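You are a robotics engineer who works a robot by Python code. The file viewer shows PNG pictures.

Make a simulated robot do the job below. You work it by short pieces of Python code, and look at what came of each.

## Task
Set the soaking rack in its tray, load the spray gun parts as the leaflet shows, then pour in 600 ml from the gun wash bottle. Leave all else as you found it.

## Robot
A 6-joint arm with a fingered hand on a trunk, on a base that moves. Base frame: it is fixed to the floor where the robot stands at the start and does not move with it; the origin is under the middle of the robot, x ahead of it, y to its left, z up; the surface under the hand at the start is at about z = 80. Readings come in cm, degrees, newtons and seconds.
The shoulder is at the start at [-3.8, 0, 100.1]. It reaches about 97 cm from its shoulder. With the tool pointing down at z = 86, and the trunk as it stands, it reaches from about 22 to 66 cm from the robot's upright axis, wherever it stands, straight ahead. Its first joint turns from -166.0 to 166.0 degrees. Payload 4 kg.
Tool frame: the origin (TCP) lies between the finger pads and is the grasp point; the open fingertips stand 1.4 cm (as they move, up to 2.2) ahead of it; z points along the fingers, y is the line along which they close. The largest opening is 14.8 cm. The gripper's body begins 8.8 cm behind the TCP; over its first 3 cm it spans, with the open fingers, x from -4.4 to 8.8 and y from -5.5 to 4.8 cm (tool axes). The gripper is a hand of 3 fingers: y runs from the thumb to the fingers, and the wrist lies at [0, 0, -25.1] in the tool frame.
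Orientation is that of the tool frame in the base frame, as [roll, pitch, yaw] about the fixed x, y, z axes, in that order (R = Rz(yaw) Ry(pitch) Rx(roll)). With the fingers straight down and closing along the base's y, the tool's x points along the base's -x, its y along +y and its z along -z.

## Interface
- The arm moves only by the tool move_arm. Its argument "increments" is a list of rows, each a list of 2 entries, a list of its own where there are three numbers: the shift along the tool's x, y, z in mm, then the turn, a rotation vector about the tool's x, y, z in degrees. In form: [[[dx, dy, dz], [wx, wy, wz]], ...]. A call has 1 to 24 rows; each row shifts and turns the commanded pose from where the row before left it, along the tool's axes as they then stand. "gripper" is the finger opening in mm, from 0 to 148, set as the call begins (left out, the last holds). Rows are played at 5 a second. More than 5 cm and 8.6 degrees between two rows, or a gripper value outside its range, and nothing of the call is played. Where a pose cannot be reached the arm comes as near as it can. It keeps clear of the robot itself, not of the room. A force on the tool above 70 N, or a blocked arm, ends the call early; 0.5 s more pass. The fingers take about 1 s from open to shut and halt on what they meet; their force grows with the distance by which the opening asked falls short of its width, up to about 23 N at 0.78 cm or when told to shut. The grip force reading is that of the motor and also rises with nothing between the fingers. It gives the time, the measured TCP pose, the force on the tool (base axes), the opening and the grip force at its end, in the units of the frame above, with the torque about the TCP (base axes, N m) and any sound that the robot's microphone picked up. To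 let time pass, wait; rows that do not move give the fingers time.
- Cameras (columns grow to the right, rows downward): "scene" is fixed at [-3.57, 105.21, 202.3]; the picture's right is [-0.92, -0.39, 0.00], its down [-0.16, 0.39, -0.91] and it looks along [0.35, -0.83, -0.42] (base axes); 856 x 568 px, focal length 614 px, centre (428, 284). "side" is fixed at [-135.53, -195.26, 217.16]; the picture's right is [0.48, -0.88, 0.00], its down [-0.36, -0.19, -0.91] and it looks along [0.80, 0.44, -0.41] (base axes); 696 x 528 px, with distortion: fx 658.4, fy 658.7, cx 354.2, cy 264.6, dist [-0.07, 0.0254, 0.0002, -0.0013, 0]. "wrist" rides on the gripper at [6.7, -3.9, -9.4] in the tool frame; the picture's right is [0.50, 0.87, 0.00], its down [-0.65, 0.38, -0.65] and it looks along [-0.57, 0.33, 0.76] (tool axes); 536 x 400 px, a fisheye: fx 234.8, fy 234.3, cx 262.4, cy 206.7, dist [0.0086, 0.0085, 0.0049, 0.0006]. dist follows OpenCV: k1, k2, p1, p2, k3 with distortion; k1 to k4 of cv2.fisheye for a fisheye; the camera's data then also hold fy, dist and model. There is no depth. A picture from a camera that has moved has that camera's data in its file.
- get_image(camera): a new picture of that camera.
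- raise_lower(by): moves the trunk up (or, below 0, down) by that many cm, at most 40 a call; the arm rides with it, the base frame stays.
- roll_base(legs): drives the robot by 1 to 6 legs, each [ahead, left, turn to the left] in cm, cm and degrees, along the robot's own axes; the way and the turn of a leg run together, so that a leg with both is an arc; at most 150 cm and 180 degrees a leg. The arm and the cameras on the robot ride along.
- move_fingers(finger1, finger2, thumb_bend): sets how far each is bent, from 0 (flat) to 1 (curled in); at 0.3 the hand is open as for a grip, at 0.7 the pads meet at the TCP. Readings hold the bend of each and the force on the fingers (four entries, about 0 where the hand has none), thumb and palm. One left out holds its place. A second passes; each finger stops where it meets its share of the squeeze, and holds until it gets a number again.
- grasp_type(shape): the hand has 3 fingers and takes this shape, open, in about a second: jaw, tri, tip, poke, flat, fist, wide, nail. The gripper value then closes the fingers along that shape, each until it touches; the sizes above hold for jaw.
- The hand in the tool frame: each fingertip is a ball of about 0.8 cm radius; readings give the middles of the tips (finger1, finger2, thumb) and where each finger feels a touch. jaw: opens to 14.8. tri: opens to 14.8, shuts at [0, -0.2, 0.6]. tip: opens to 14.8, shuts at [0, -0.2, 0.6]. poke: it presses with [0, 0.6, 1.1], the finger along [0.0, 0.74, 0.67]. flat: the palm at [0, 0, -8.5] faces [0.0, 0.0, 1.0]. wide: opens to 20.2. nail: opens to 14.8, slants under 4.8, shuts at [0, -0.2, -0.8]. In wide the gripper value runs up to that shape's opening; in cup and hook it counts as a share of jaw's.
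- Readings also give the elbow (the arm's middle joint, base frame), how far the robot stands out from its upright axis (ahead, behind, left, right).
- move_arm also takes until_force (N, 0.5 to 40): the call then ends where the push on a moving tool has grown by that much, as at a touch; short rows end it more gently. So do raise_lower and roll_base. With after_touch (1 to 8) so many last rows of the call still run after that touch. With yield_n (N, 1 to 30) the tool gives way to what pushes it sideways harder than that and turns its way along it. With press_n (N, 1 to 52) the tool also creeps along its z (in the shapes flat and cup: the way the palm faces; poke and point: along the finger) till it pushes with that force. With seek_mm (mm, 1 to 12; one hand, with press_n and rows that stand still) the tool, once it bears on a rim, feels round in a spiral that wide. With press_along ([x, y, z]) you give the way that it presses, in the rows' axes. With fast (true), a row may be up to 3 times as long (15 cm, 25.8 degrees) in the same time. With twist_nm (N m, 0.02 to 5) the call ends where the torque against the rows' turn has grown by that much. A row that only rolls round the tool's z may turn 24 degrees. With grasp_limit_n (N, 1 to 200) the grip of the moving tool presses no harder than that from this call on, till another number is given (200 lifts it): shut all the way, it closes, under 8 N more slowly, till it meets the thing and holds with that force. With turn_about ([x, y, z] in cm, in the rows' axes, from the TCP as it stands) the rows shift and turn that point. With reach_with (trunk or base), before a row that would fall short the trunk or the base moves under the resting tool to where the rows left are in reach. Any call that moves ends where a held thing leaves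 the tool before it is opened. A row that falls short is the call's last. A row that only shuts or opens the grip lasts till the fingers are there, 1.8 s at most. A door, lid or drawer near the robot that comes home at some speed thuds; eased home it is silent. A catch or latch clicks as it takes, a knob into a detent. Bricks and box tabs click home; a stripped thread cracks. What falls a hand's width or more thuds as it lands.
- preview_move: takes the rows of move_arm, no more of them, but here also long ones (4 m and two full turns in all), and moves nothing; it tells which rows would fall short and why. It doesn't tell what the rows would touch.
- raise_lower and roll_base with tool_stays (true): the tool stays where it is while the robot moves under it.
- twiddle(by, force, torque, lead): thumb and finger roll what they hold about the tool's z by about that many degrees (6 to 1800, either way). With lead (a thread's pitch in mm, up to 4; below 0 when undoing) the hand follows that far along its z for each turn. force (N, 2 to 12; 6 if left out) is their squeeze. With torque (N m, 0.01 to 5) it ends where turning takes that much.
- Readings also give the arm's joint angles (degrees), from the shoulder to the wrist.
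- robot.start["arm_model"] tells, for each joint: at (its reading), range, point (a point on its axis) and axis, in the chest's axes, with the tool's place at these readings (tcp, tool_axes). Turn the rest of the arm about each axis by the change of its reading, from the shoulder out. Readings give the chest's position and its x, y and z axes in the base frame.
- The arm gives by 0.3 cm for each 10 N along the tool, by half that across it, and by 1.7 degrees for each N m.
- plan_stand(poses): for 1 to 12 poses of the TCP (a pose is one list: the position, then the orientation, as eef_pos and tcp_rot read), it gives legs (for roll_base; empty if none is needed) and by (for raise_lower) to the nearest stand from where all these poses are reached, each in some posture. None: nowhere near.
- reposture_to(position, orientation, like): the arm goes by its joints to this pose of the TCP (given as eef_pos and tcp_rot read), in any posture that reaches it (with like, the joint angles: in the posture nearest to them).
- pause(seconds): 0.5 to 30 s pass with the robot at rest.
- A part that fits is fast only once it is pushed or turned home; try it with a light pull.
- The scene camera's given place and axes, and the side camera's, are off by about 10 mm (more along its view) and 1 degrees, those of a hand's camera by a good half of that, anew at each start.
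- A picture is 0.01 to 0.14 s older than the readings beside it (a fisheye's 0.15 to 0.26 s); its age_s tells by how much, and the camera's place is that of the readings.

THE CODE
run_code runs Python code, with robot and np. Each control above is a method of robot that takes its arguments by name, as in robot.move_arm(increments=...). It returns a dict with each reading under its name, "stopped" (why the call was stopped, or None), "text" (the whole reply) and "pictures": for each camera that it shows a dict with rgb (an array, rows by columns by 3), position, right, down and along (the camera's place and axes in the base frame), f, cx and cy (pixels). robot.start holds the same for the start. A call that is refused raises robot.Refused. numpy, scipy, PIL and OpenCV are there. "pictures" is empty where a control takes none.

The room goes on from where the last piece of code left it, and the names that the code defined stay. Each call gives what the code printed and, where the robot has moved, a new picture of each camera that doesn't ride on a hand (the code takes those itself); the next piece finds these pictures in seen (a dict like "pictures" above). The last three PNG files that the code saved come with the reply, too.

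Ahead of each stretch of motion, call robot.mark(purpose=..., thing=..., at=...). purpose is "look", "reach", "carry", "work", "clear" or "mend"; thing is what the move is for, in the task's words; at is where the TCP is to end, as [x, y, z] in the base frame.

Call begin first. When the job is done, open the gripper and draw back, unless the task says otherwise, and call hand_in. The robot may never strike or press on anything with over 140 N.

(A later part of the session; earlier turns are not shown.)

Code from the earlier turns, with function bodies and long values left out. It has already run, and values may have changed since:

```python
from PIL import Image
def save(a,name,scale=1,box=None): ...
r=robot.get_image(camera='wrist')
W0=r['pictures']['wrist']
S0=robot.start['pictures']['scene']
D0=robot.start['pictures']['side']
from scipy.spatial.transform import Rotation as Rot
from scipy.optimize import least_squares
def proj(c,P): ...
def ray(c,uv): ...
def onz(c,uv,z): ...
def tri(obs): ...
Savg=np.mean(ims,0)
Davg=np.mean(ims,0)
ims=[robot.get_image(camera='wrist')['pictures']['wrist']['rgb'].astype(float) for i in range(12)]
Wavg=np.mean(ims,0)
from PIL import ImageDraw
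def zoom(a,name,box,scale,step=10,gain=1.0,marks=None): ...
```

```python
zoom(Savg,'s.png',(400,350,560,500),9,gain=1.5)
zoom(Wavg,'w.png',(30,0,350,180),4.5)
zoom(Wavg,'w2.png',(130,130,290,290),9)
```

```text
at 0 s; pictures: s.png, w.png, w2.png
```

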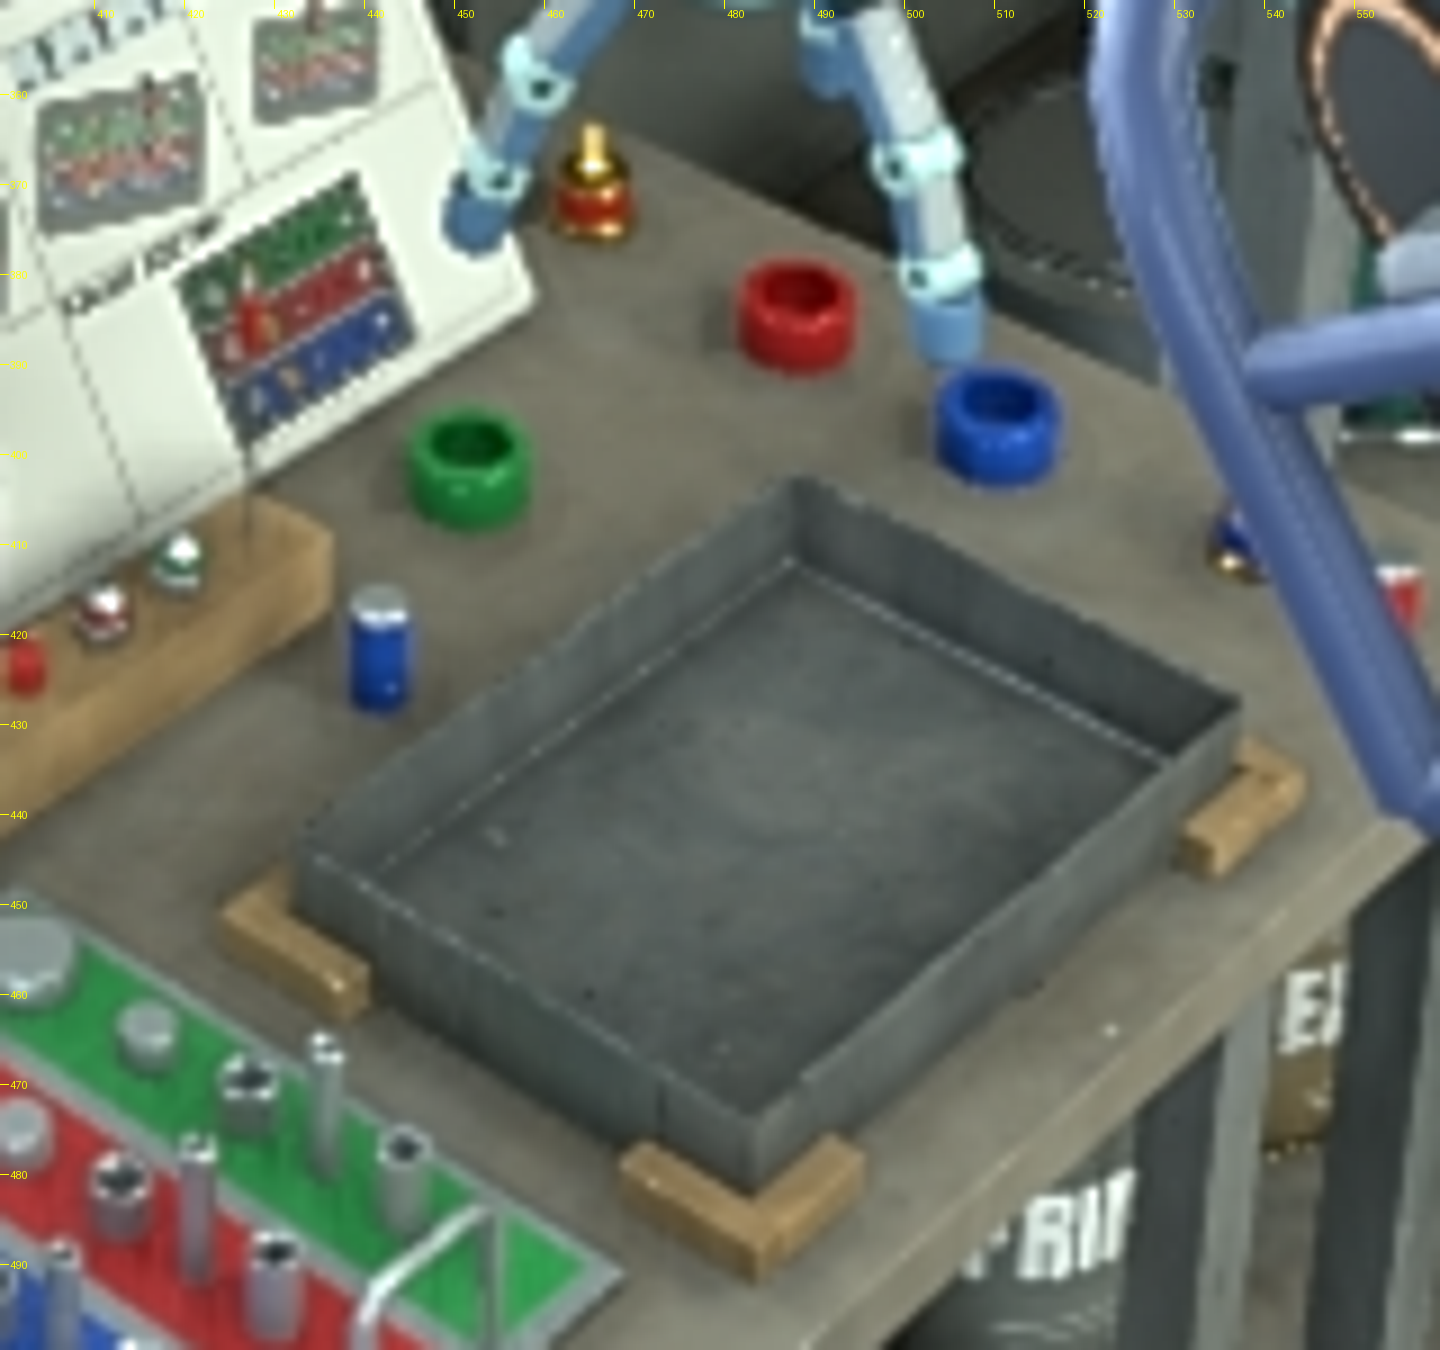

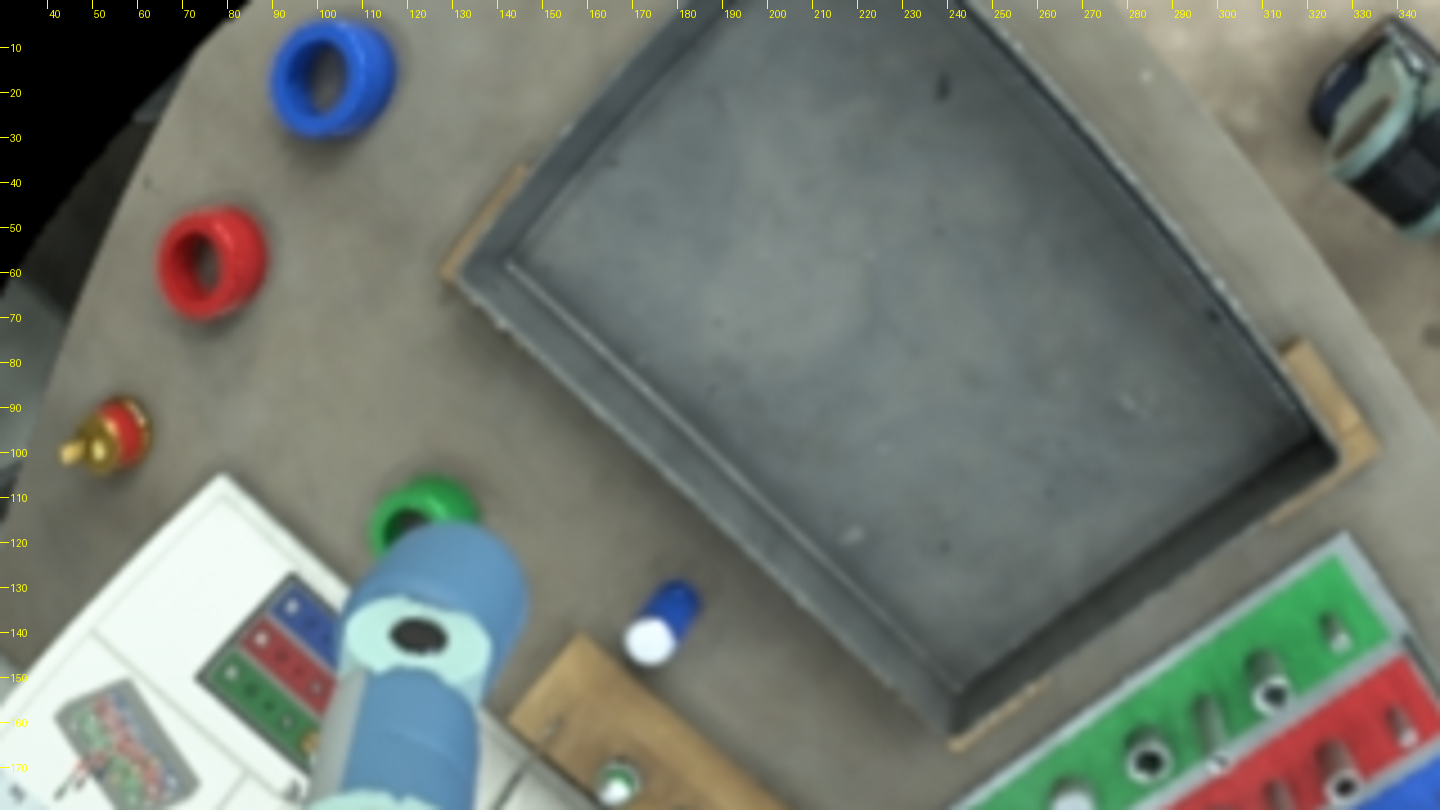

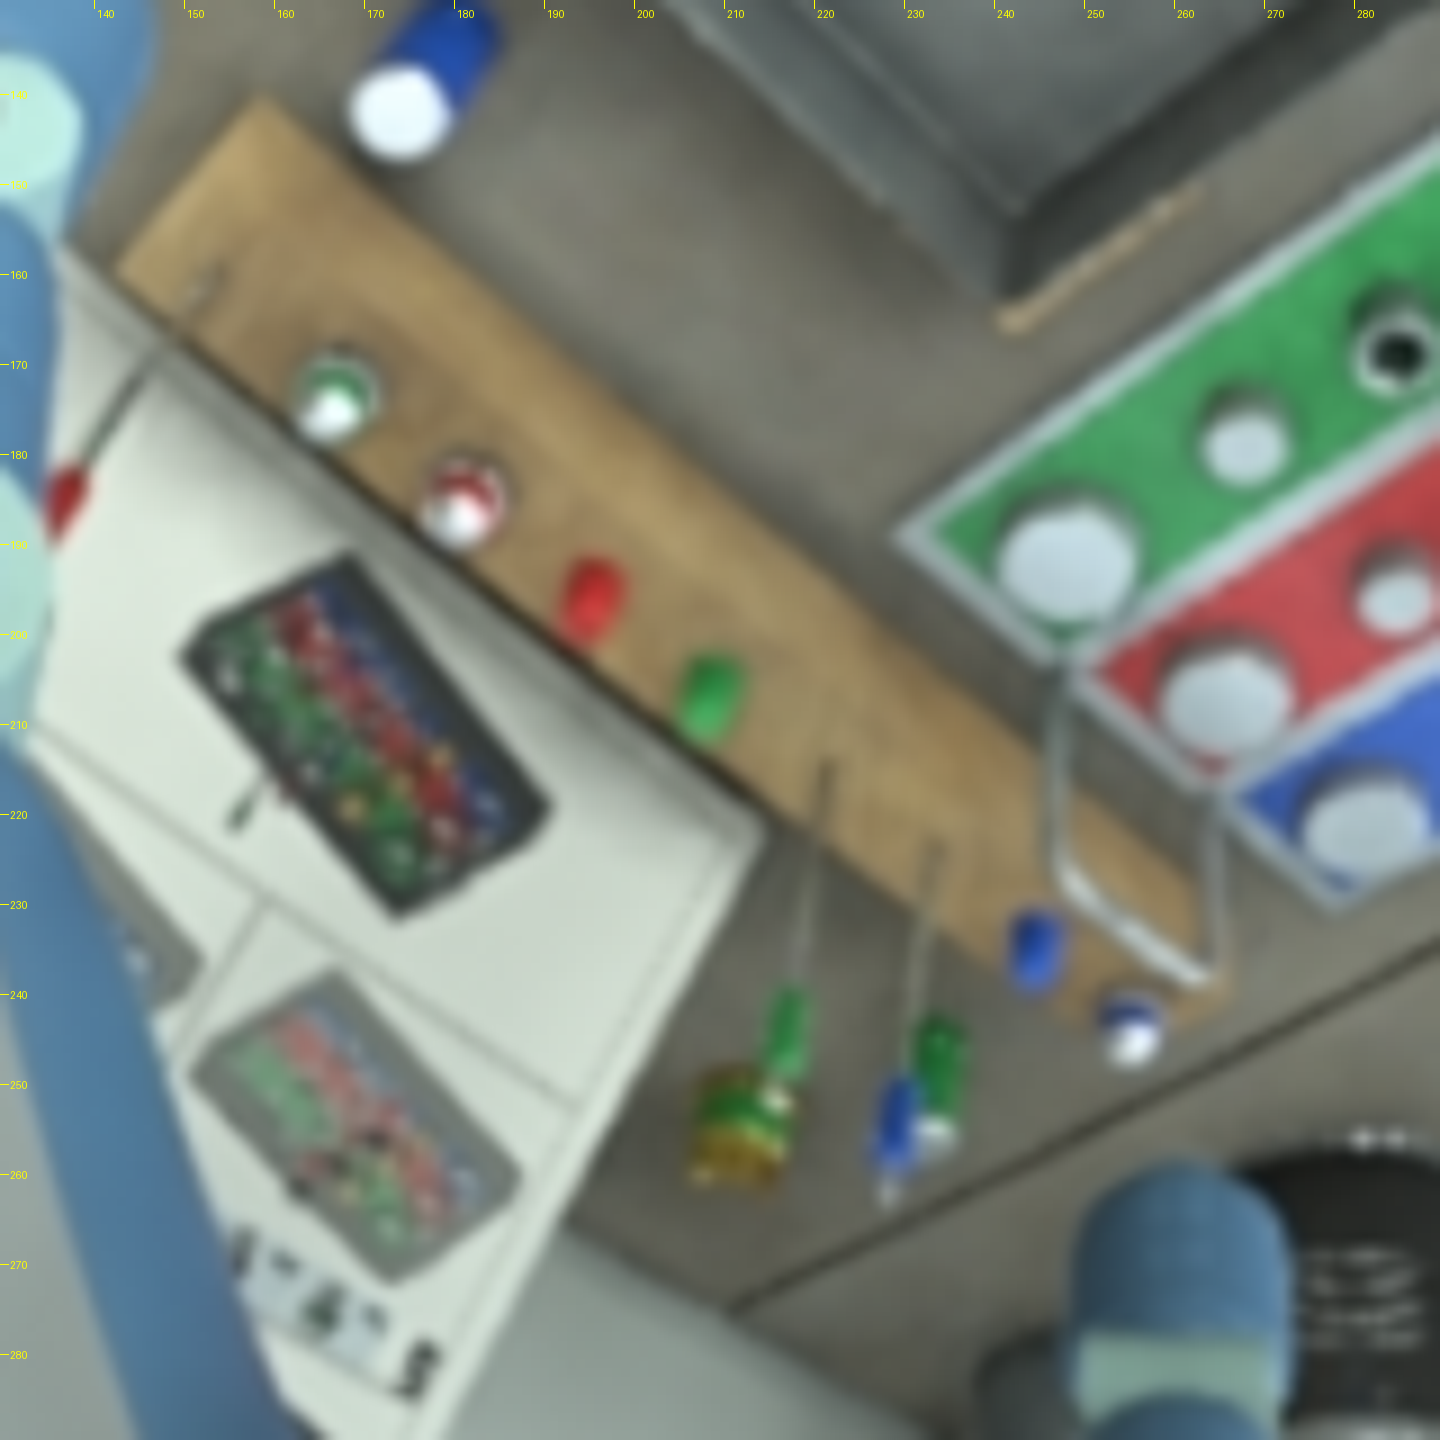

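```python
zoom(Savg,'s.png',(230,400,390,560),9,gain=1.5)
zoom(Davg,'d.png',(130,220,270,350),10,gain=1.3)
zoom(Wavg,'w.png',(230,220,400,360),8)
```

```text
at 0 s; pictures: s.png, d.png, w.png
```

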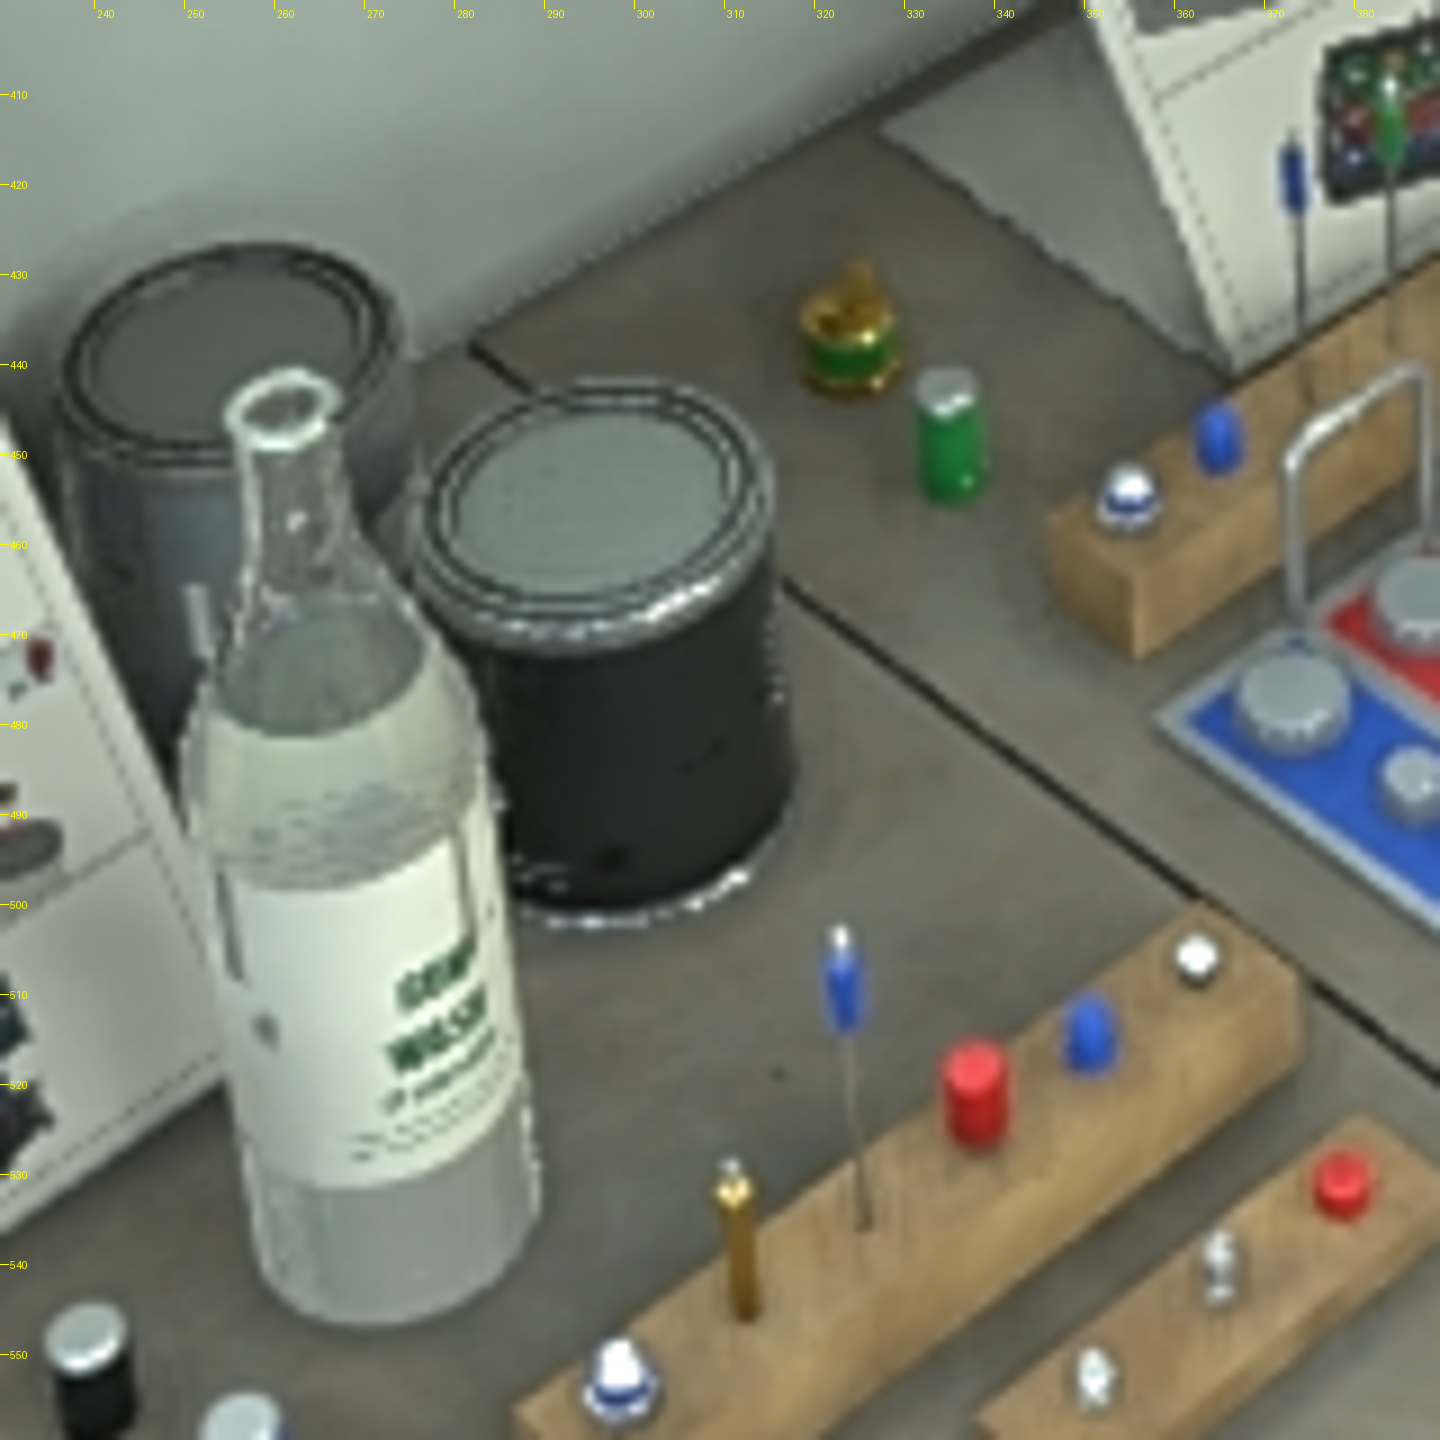

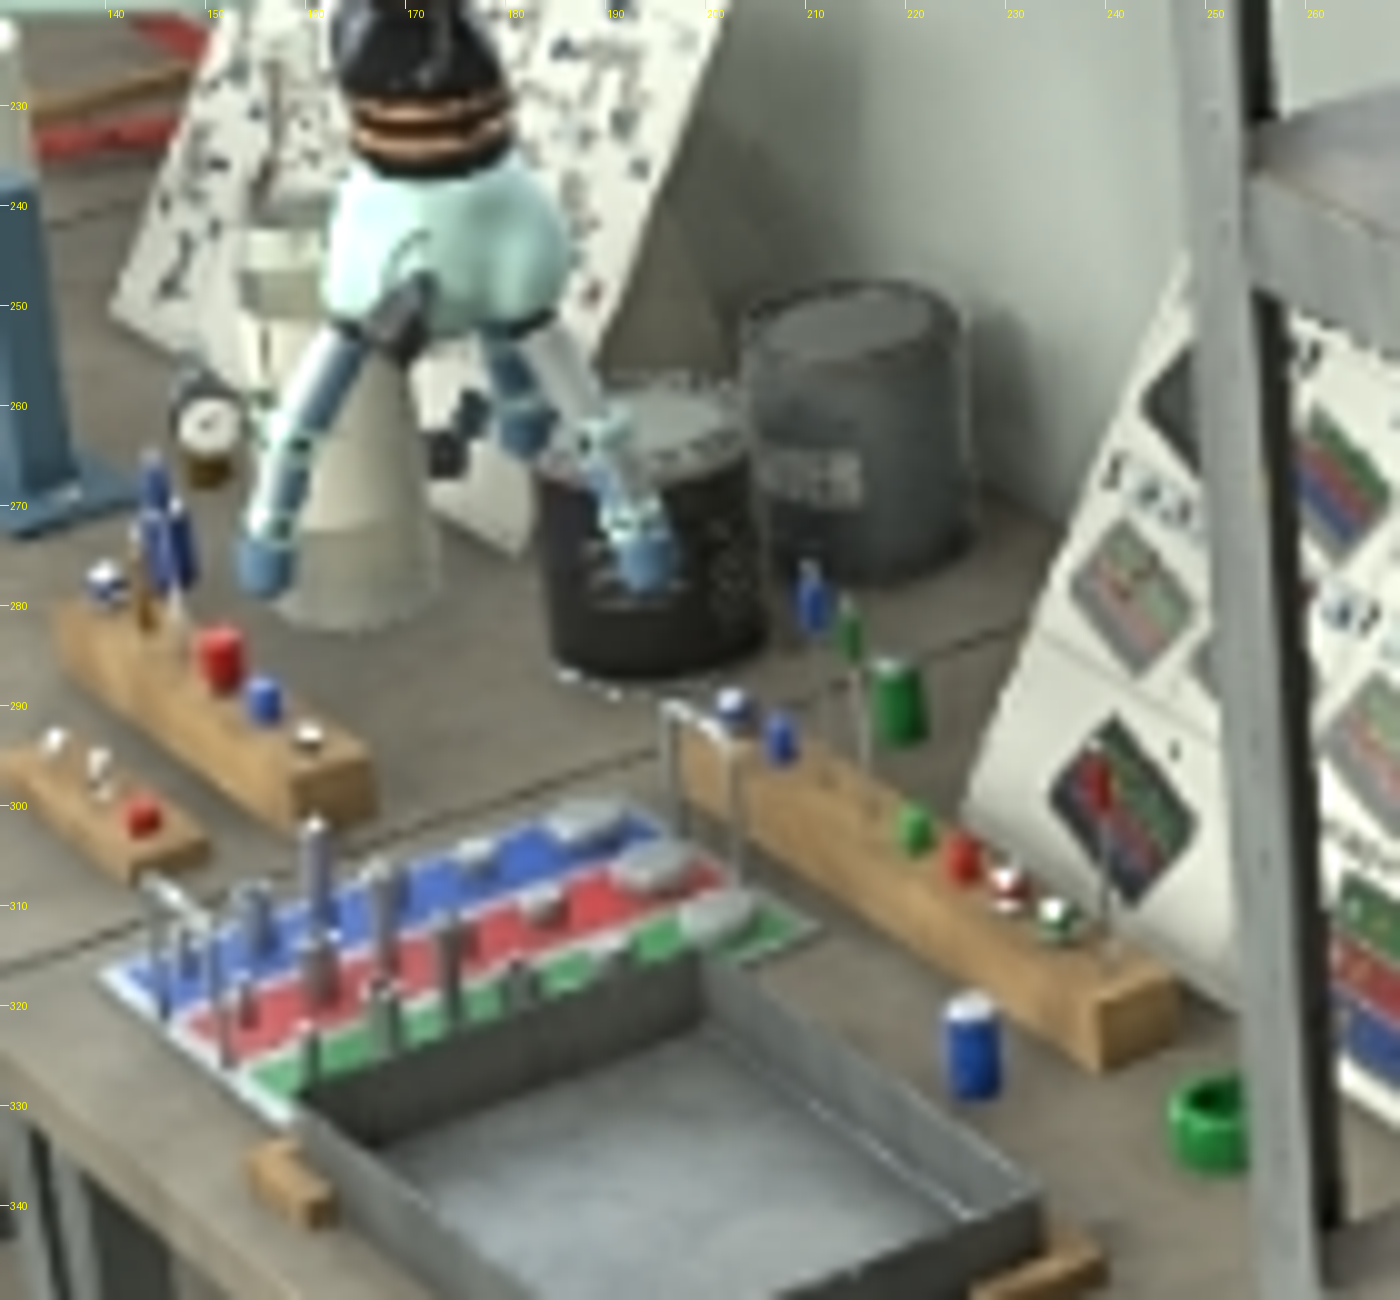

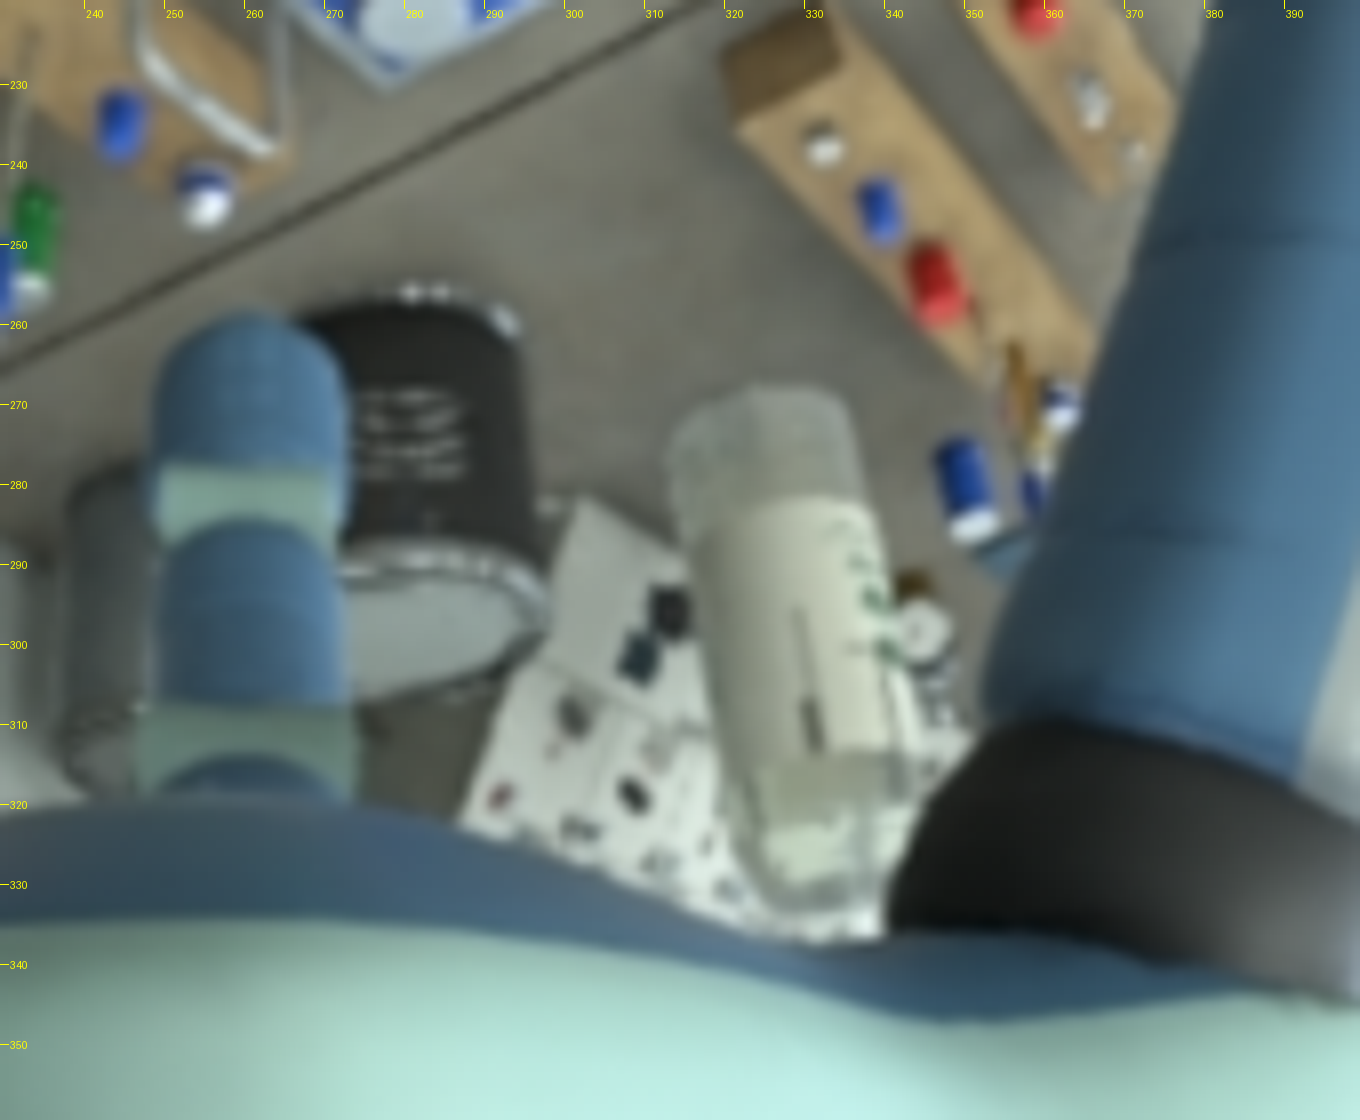

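```python
CAM={'S':{k:v for k,v in S0.items() if k!='rgb'},'D':{k:v for k,v in D0.items() if k!='rgb'},'W0':{k:v for k,v in W0.items() if k!='rgb'}}
IMG={'S':Savg,'D':Davg,'W0':Wavg}
OBS=[]  # (cam, name, uv, sigma)
def add(cam,org,scale,d,sig=0.5):
    for n,(X,Y) in d.items():
        OBS[:]=[o for o in OBS if not(o[0]==cam and o[1]==n)]
        OBS.append((cam,n,np.array([org[0]+X/scale-.5,org[1]+Y/scale-.5]),sig))
add('S',(340,420),10,dict(rc_gf=(620,287),rc_bf=(181,600),rc_bn=(857,1099),rc_gn=(1295,713),g1=(627,355),r1=(487,460),b1=(336,571),g2=(764,442),r2=(621,551),b2=(471,663),g3=(876,495),r3=(734,607),b3=(583,722),g4=(961,463),r4=(819,577),b4=(668,693),g5=(1049,574),r5=(905,689),b5=(756,810),b6=(856,902),hf1=(338,300),hf2=(482,205)))
add('W0',(220,110),9,dict(rc_gf=(80,715),rc_bf=(525,1098),rc_bn=(1333,622),rc_gn=(981,70),g1=(257,742),r1=(416,880),b1=(555,1003),g2=(435,627),r2=(587,779),b2=(722,914),g3=(588,535),r3=(738,697),b3=(866,843),g4=(727,535),r4=(877,710),b4=(1005,866),g5=(837,400),r5=(980,584),b5=(1098,743),b6=(1218,652),hf1=(400,1163),hf2=(252,1055)))
add('D',(130,280),11,dict(rc_bn=(108,410),rc_gf=(903,357),b1=(645,238),r1=(717,290),g1=(790,343),b4=(345,247),t_pp=(775,388),t_pm=(1143,650),t_mm=(683,843),t_mp=(325,565),knob_b=(1068,447),ring_b=(1290,830),knob_r=(862,962),hf1=(738,118),hf2=(803,150),blk_mm=(1207,452)))
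add('S',(400,350),9,dict(t_pp=(292,838),t_pm=(797,474),t_mm=(1243,699),t_mp=(755,1120),knob_b=(380,605),ring_b=(997,400),ring_r=(798,290),ring_g=(469,442),blk_mm=(333,537),blk_pm=(250,495),lf_br=(537,298),needle_r=(250,322),cap_r=(594,205)))
add('W0',(30,0),4.5,dict(t_pp=(953,738),t_pm=(457,275),t_mp=(1340,462),knob_b=(650,641),ring_b=(319,80),ring_r=(199,268),blk_mm=(581,632),blk_pm=(507,720),lf_br=(221,472),cap_r=(118,436)))
add('W0',(130,130),9,dict(lf_bl=(768,828),needle_g=(787,1033),needle_b=(895,1127),knob_g=(933,1137),valve_b=(1035,950),valve_g=(711,698),valve_r=(594,601),noz_b=(1130,1027),noz_r=(463,503),noz_g=(335,397),cap_g=(742,1120)))
add('S',(230,400),9,dict(lf_bl=(1240,372),needle_g=(1390,130),needle_b=(1293,178),knob_g=(945,390),valve_b=(1218,438),noz_b=(1128,498),cap_g=(848,345),o_red=(1342,1182),o_blue=(1090,1035),o_sil=(1196,957),bot_top=(283,408),o_needle=(843,992),o_red2=(975,1092)))
add('S',(340,420),10,dict(valve_g=(537,101),valve_r=(628,41)))
add('S',(400,350),9,dict(noz_r=(102,614),noz_g=(180,562)))
add('W0',(230,220),8,dict(o_blue=(880,208),o_sil=(824,148),o_red2=(937,283)))
add('W0',(220,110),9,dict(o_red=(1254,1001)))
add('D',(130,220),10,dict(needle_b=(813,603),needle_g=(849,632),knob_g=(895,668),valve_b=(780,738),noz_b=(733,708),valve_g=(914,829),valve_r=(962,857),noz_r=(1007,888),noz_g=(1055,920),needle_r=(1098,783),o_red=(142,819),o_blue=(263,701),o_sil=(309,736),o_red2=(220,657)))
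def corr(c,p):
    c=dict(c);R=np.stack([c['right'],c['down'],c['along']],1)
    U,_,Vt=np.linalg.svd(R);R=U@Vt
    c['position']=np.asarray(c['position'])+R@p[:3]
    R=R@Rot.from_rotvec(np.radians(p[3:6])).as_matrix()
    c['right'],c['down'],c['along']=R.T
    return c
PAR={'S':np.zeros(6),'D':np.zeros(6),'W':np.zeros(6)}
def C(n): return corr(CAM[n],PAR[n[0]])
PTS={}
FIX={}   # known points: name -> (xyz, sigma)
def BA(extra=None,verbose=True):
    from collections import Counter
    cnt=Counter(o[1] for o in OBS)
    names=[n for n in cnt if cnt[n]>=2 or n in FIX]
    for n in names:
        if n not in PTS:
            PTS[n]=np.array(FIX[n][0],float) if n in FIX else tri([(C(o[0]),o[2]) for o in OBS if o[1]==n])[0]
    idx={n:i for i,n in enumerate(names)}
    cams=sorted(set(o[0] for o in OBS))
    grp={c:[o for o in OBS if o[0]==c and o[1] in idx] for c in cams}
    grp={c:(np.array([idx[o[1]] for o in g]),np.array([o[2] for o in g]),np.array([o[3] for o in g]),g) for c,g in grp.items() if g}
    def f(x):
        par={'S':x[:6],'D':x[6:12],'W':x[12:18]};P=x[18:].reshape(-1,3);res=[]
        for c,(i,uv,s,g) in grp.items():
            res.append(((proj(corr(CAM[c],par[c[0]]),P[i])-uv)/s[:,None]).ravel())
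        res+= [par['S']/[.7,.7,1.2,.7,.7,.7],par['D']/[.7,.7,1.2,.7,.7,.7],par['W']/[.35,.35,.5,.4,.4,.4]]
        for n,(p,s) in FIX.items():
            if n in idx: res.append((P[idx[n]]-p)/s)
        if extra: res.append(np.asarray(extra({n:P[i] for n,i in idx.items()})))
        return np.concatenate(res)
    x0=np.concatenate([PAR['S'],PAR['D'],PAR['W']]+[PTS[n] for n in names])
    s=least_squares(f,x0,loss='soft_l1',f_scale=2)
    x=s.x;PAR.update(S=x[:6],D=x[6:12],W=x[12:18])
    for n,i in idx.items(): PTS[n]=x[18+3*i:21+3*i]
    cov=np.linalg.inv(s.jac.T@s.jac);sd=np.sqrt(np.diag(cov))
    print({k:np.round(v,2) for k,v in PAR.items()},'sdW',np.round(sd[12:18],2))
    for c,(i,uv,sg,g) in grp.items():
        e=proj(C(c),np.array([PTS[o[1]] for o in g]))-uv
        print(c,'rms',np.round(np.sqrt((e**2).mean()),2),[(o[1],np.round(v,1).tolist()) for o,v in zip(g,e) if np.abs(v).max()>1.2])
    if verbose:
        for n in names: print(n,np.round(PTS[n],2),np.round(sd[18+3*idx[n]:21+3*idx[n]],2))
def flat(P,groups,s=0.05):
    r=[]
    for g in groups:
        z=np.array([P[n][2] for n in g if n in P]); r+=list((z-z.mean())/s)
    return r
G0=[['rc_gf','rc_bf','rc_bn','rc_gn'],['g1','r1','b1'],['g2','r2','b2'],['g3','r3','b3'],['g4','r4','b4'],['g5','r5','b5'],['t_pp','t_pm','t_mm','t_mp'],['knob_b','knob_g','knob_r'],['ring_b','ring_r'],['valve_b','valve_g','valve_r'],['noz_b','noz_r','noz_g'],['needle_b','needle_g','needle_r'],['lf_bl','lf_br']]
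np.set_printoptions(suppress=True,precision=2,linewidth=160)
BA(lambda P:flat(P,G0))
print(proj(C('W0'),np.array(robot.start['eef_pos'])+np.array(robot.start['fingertips'])@Rot.from_euler('xyz',robot.start['tcp_rot'],degrees=True).as_matrix().T))
```

```text
{'S': array([-0.13,  0.37, -0.34, -0.72,  0.35,  0.09]), 'D': array([ 0.2 ,  0.01,  0.36, -0.78,  0.65,  0.44]), 'W': array([-0.01,  0.  , -0.22, -0.08,  0.22,  0.02])} sdW [0.33 0.33 0.47 0.22 0.26 0.21]
D rms 0.47 [('t_mp', [-0.1, -1.5]), ('blk_mm', [-2.1, 1.2])]
S rms 0.35 [('blk_mm', [1.4, 2.6])]
W0 rms 0.42 [('blk_mm', [-1.8, 3.4])]
rc_gf [ 58.02 -23.18  79.01] [0.49 0.43 0.49]
rc_bf [63.91 -6.7  79.02] [0.51 0.47 0.49]
rc_bn [39.87  2.04 79.  ] [0.44 0.45 0.49]
rc_gn [ 33.9  -14.59  79.01] [0.43 0.41 0.49]
g1 [ 55.96 -19.4   79.99] [0.48 0.43 0.5 ]
r1 [ 57.84 -13.93  80.  ] [0.48 0.44 0.5 ]
b1 [59.8  -8.47 79.99] [0.49 0.45 0.5 ]
g2 [ 50.9  -17.51  80.16] [0.46 0.43 0.49]
r2 [ 52.86 -12.06  80.16] [0.47 0.44 0.49]
b2 [54.8  -6.61 80.16] [0.47 0.45 0.49]
g3 [ 46.82 -16.1   80.78] [0.45 0.42 0.49]
r3 [ 48.74 -10.66  80.77] [0.46 0.43 0.49]
b3 [50.74 -5.24 80.77] [0.46 0.44 0.49]
g4 [ 43.86 -14.98  83.96] [0.44 0.41 0.47]
r4 [45.77 -9.56 83.95] [0.44 0.42 0.47]
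b4 [47.75 -4.1  83.97] [0.45 0.44 0.47]
g5 [ 40.85 -13.96  81.96] [0.44 0.41 0.48]
r5 [42.82 -8.48 81.97] [0.44 0.43 0.48]
b5 [44.76 -3.08 81.96] [0.45 0.44 0.48]
b6 [41.45 -1.81 81.28] [0.44 0.44 0.49]
hf1 [ 61.54 -12.34  85.86] [0.48 0.44 0.49]
hf2 [ 59.62 -17.32  86.18] [0.48 0.43 0.5 ]
t_pp [ 48.82 -24.52  82.85] [0.46 0.41 0.47]
t_pm [ 39.64 -49.45  82.85] [0.45 0.42 0.47]
t_mm [ 22.04 -43.12  82.85] [0.44 0.44 0.47]
t_mp [ 31.28 -18.08  82.84] [0.43 0.4  0.47]
knob_b [ 50.76 -37.32  82.44] [0.46 0.42 0.5 ]
ring_b [ 34.86 -59.01  80.87] [0.46 0.44 0.5 ]
blk_mm [ 53.33 -40.62  81.21] [0.58 0.51 0.66]
ring_r [ 43.68 -62.76  80.87] [0.48 0.49 0.5 ]
blk_pm [ 57.87 -42.47  81.66] [0.53 0.45 0.57]
lf_br [ 53.46 -61.06  79.07] [0.51 0.53 0.54]
needle_r [ 56.73 -40.07  90.79] [0.48 0.46 0.47]
cap_r [ 53.55 -67.57  79.34] [0.63 0.79 0.79]
lf_bl [ 68.78 -22.01  79.07] [0.53 0.46 0.54]
needle_g [ 62.86 -22.16  90.79] [0.48 0.43 0.47]
needle_b [ 64.65 -18.76  90.79] [0.48 0.43 0.47]
knob_g [ 75.04 -13.91  82.44] [0.54 0.47 0.5 ]
valve_b [ 65.76 -15.07  82.77] [0.5  0.45 0.5 ]
valve_g [ 61.79 -25.74  82.76] [0.49 0.43 0.5 ]
valve_r [ 60.44 -29.28  82.76] [0.49 0.43 0.5 ]
noz_b [ 67.07 -11.45  82.86] [0.51 0.46 0.5 ]
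noz_r [ 59.16 -32.89  82.85] [0.49 0.43 0.5 ]
noz_g [ 57.81 -36.46  82.86] [0.48 0.43 0.5 ]
cap_g [ 81.37 -17.9   79.32] [0.58 0.49 0.55]
o_red [49.69  8.3  80.56] [0.47 0.47 0.5 ]
o_blue [57.58  8.13 82.77] [0.48 0.48 0.5 ]
o_sil [56.28  4.36 82.65] [0.48 0.47 0.5 ]
o_red2 [58.95 11.89 83.67] [0.49 0.48 0.5 ]
[[401.04 134.68]
 [260.87 277.79]
 [118.17 135.43]]
at 0 s; pictures: none, as the robot has not moved
```

```python
TH=np.radians(-20.0)
EU=np.array([np.cos(TH),np.sin(TH),0]);EV=np.array([-np.sin(TH),np.cos(TH),0])
def uv(p): return np.array([p@EU,p@EV,p[2]])
def xy(u,v,z): return u*EU+v*EV+np.array([0,0,z])
for n in PTS: print(n,uv(PTS[n]),end='; ')
print()
for n,P in dict(cap_g=[81.4,-17.9,81.5],cap_r=[53.5,-67.6,81.5],knob_g=[75,-13.9,82],needle_b=[64.6,-18.8,91],noz_b=[67,-11.4,83.5]).items():
    print(n,robot.plan_stand(poses=[P+[180,0,180]])['text'])
print(robot.plan_stand(poses=[P+[180,0,180] for P in [[81.4,-17.9,81.5],[53.5,-67.6,81.5],[75,-13.9,82],[28,-25,82],[22,-42,82]]]))
zoom(Davg,'d.png',(0,150,300,528),3.5,step=20,gain=1.2)
zoom(Savg,'s.png',(430,260,730,568),4.5,step=20,gain=1.5)
tips=np.array(robot.start['eef_pos'])+np.array(robot.start['fingertips'])@Rot.from_euler('xyz',robot.start['tcp_rot'],degrees=True).as_matrix().T
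def sph(c,P,r,n=40):
    d=P-c['position'];L=np.linalg.norm(d);d=d/L;a=np.cross(d,[0.3,0.2,1]);a/=np.linalg.norm(a);b=np.cross(d,a)
    t=np.linspace(0,2*np.pi,n,endpoint=False);k=r*np.sqrt(1-r*r/L/L)
    return proj(c,P-d*r*r/L+k*(np.outer(np.cos(t),a)+np.outer(np.sin(t),b)))
zoom(Wavg,'w.png',(80,90,450,360),3.8,step=20,marks=np.concatenate([sph(C('W0'),t,.8,16) for t in tips]))
```

```text
rc_gf [62.45 -1.93 79.01]; rc_bf [62.35 15.57 79.02]; rc_bn [36.77 15.55 79.  ]; rc_gn [36.85 -2.12 79.01]; g1 [59.22  0.91 79.99]; r1 [59.12  6.69 80.  ]; b1 [59.09 12.49 79.99]; g2 [53.82  0.96 80.16]; r2 [53.79  6.75 80.16]; b2 [53.76 12.53 80.16]; g3 [49.51  0.88 80.78]; r3 [49.45  6.65 80.77]; b3 [49.47 12.43 80.77]; g4 [46.34  0.92 83.96]; r4 [46.28  6.67 83.95]; b4 [46.27 12.48 83.97]; g5 [43.17  0.85 81.96]; r5 [43.14  6.68 81.97]; b5 [43.12 12.42 81.96]; b6 [39.56 12.48 81.28]; hf1 [62.05  9.45 85.86]; hf2 [61.95  4.12 86.18]; t_pp [54.26 -6.34 82.85]; t_pm [ 54.16 -32.91  82.85]; t_mm [ 35.46 -32.98  82.85]; t_mp [35.57 -6.29 82.84]; knob_b [ 60.47 -17.71  82.44]; ring_b [ 52.94 -43.53  80.87]; blk_mm [ 64.01 -19.93  81.21]; ring_r [ 62.51 -44.04  80.87]; blk_pm [ 68.9  -20.12  81.66]; lf_br [ 71.12 -39.1   79.07]; needle_r [ 67.01 -18.25  90.79]; cap_r [ 73.43 -45.18  79.34]; lf_bl [72.16  2.84 79.07]; needle_g [66.65  0.68 90.79]; needle_b [67.17  4.48 90.79]; knob_g [75.27 12.6  82.44]; valve_b [66.95  8.33 82.77]; valve_g [66.87 -3.05 82.76]; valve_r [66.81 -6.84 82.76]; noz_b [66.94 12.18 82.86]; noz_r [ 66.84 -10.67  82.85]; noz_g [ 66.8  -14.49  82.86]; cap_g [82.58 11.01 79.32]; o_red [43.85 24.8  80.56]; o_blue [51.32 27.33 82.77]; o_sil [51.39 23.34 82.65]; o_red2 [51.33 31.34 83.67]; 
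cap_g legs: [[22.5, -22.5, 0.0]]
by: -10.0
cap_r legs: [[22.5, -22.5, 0.0]]
by: -10.0
knob_g legs: [[22.5, -22.5, 0.0]]
by: -10.0
needle_b legs: [[15.0, -22.5, 0.0]]
by: 0.0
noz_b legs: [[15.0, -22.5, 0.0]]
by: 0.0
{'stopped': None, 'text': 'legs: None\nby: None', 'legs': None, 'by': None, 'pictures': {}}
at 0 s; pictures: scene, side, d.png, s.png, w.png
```

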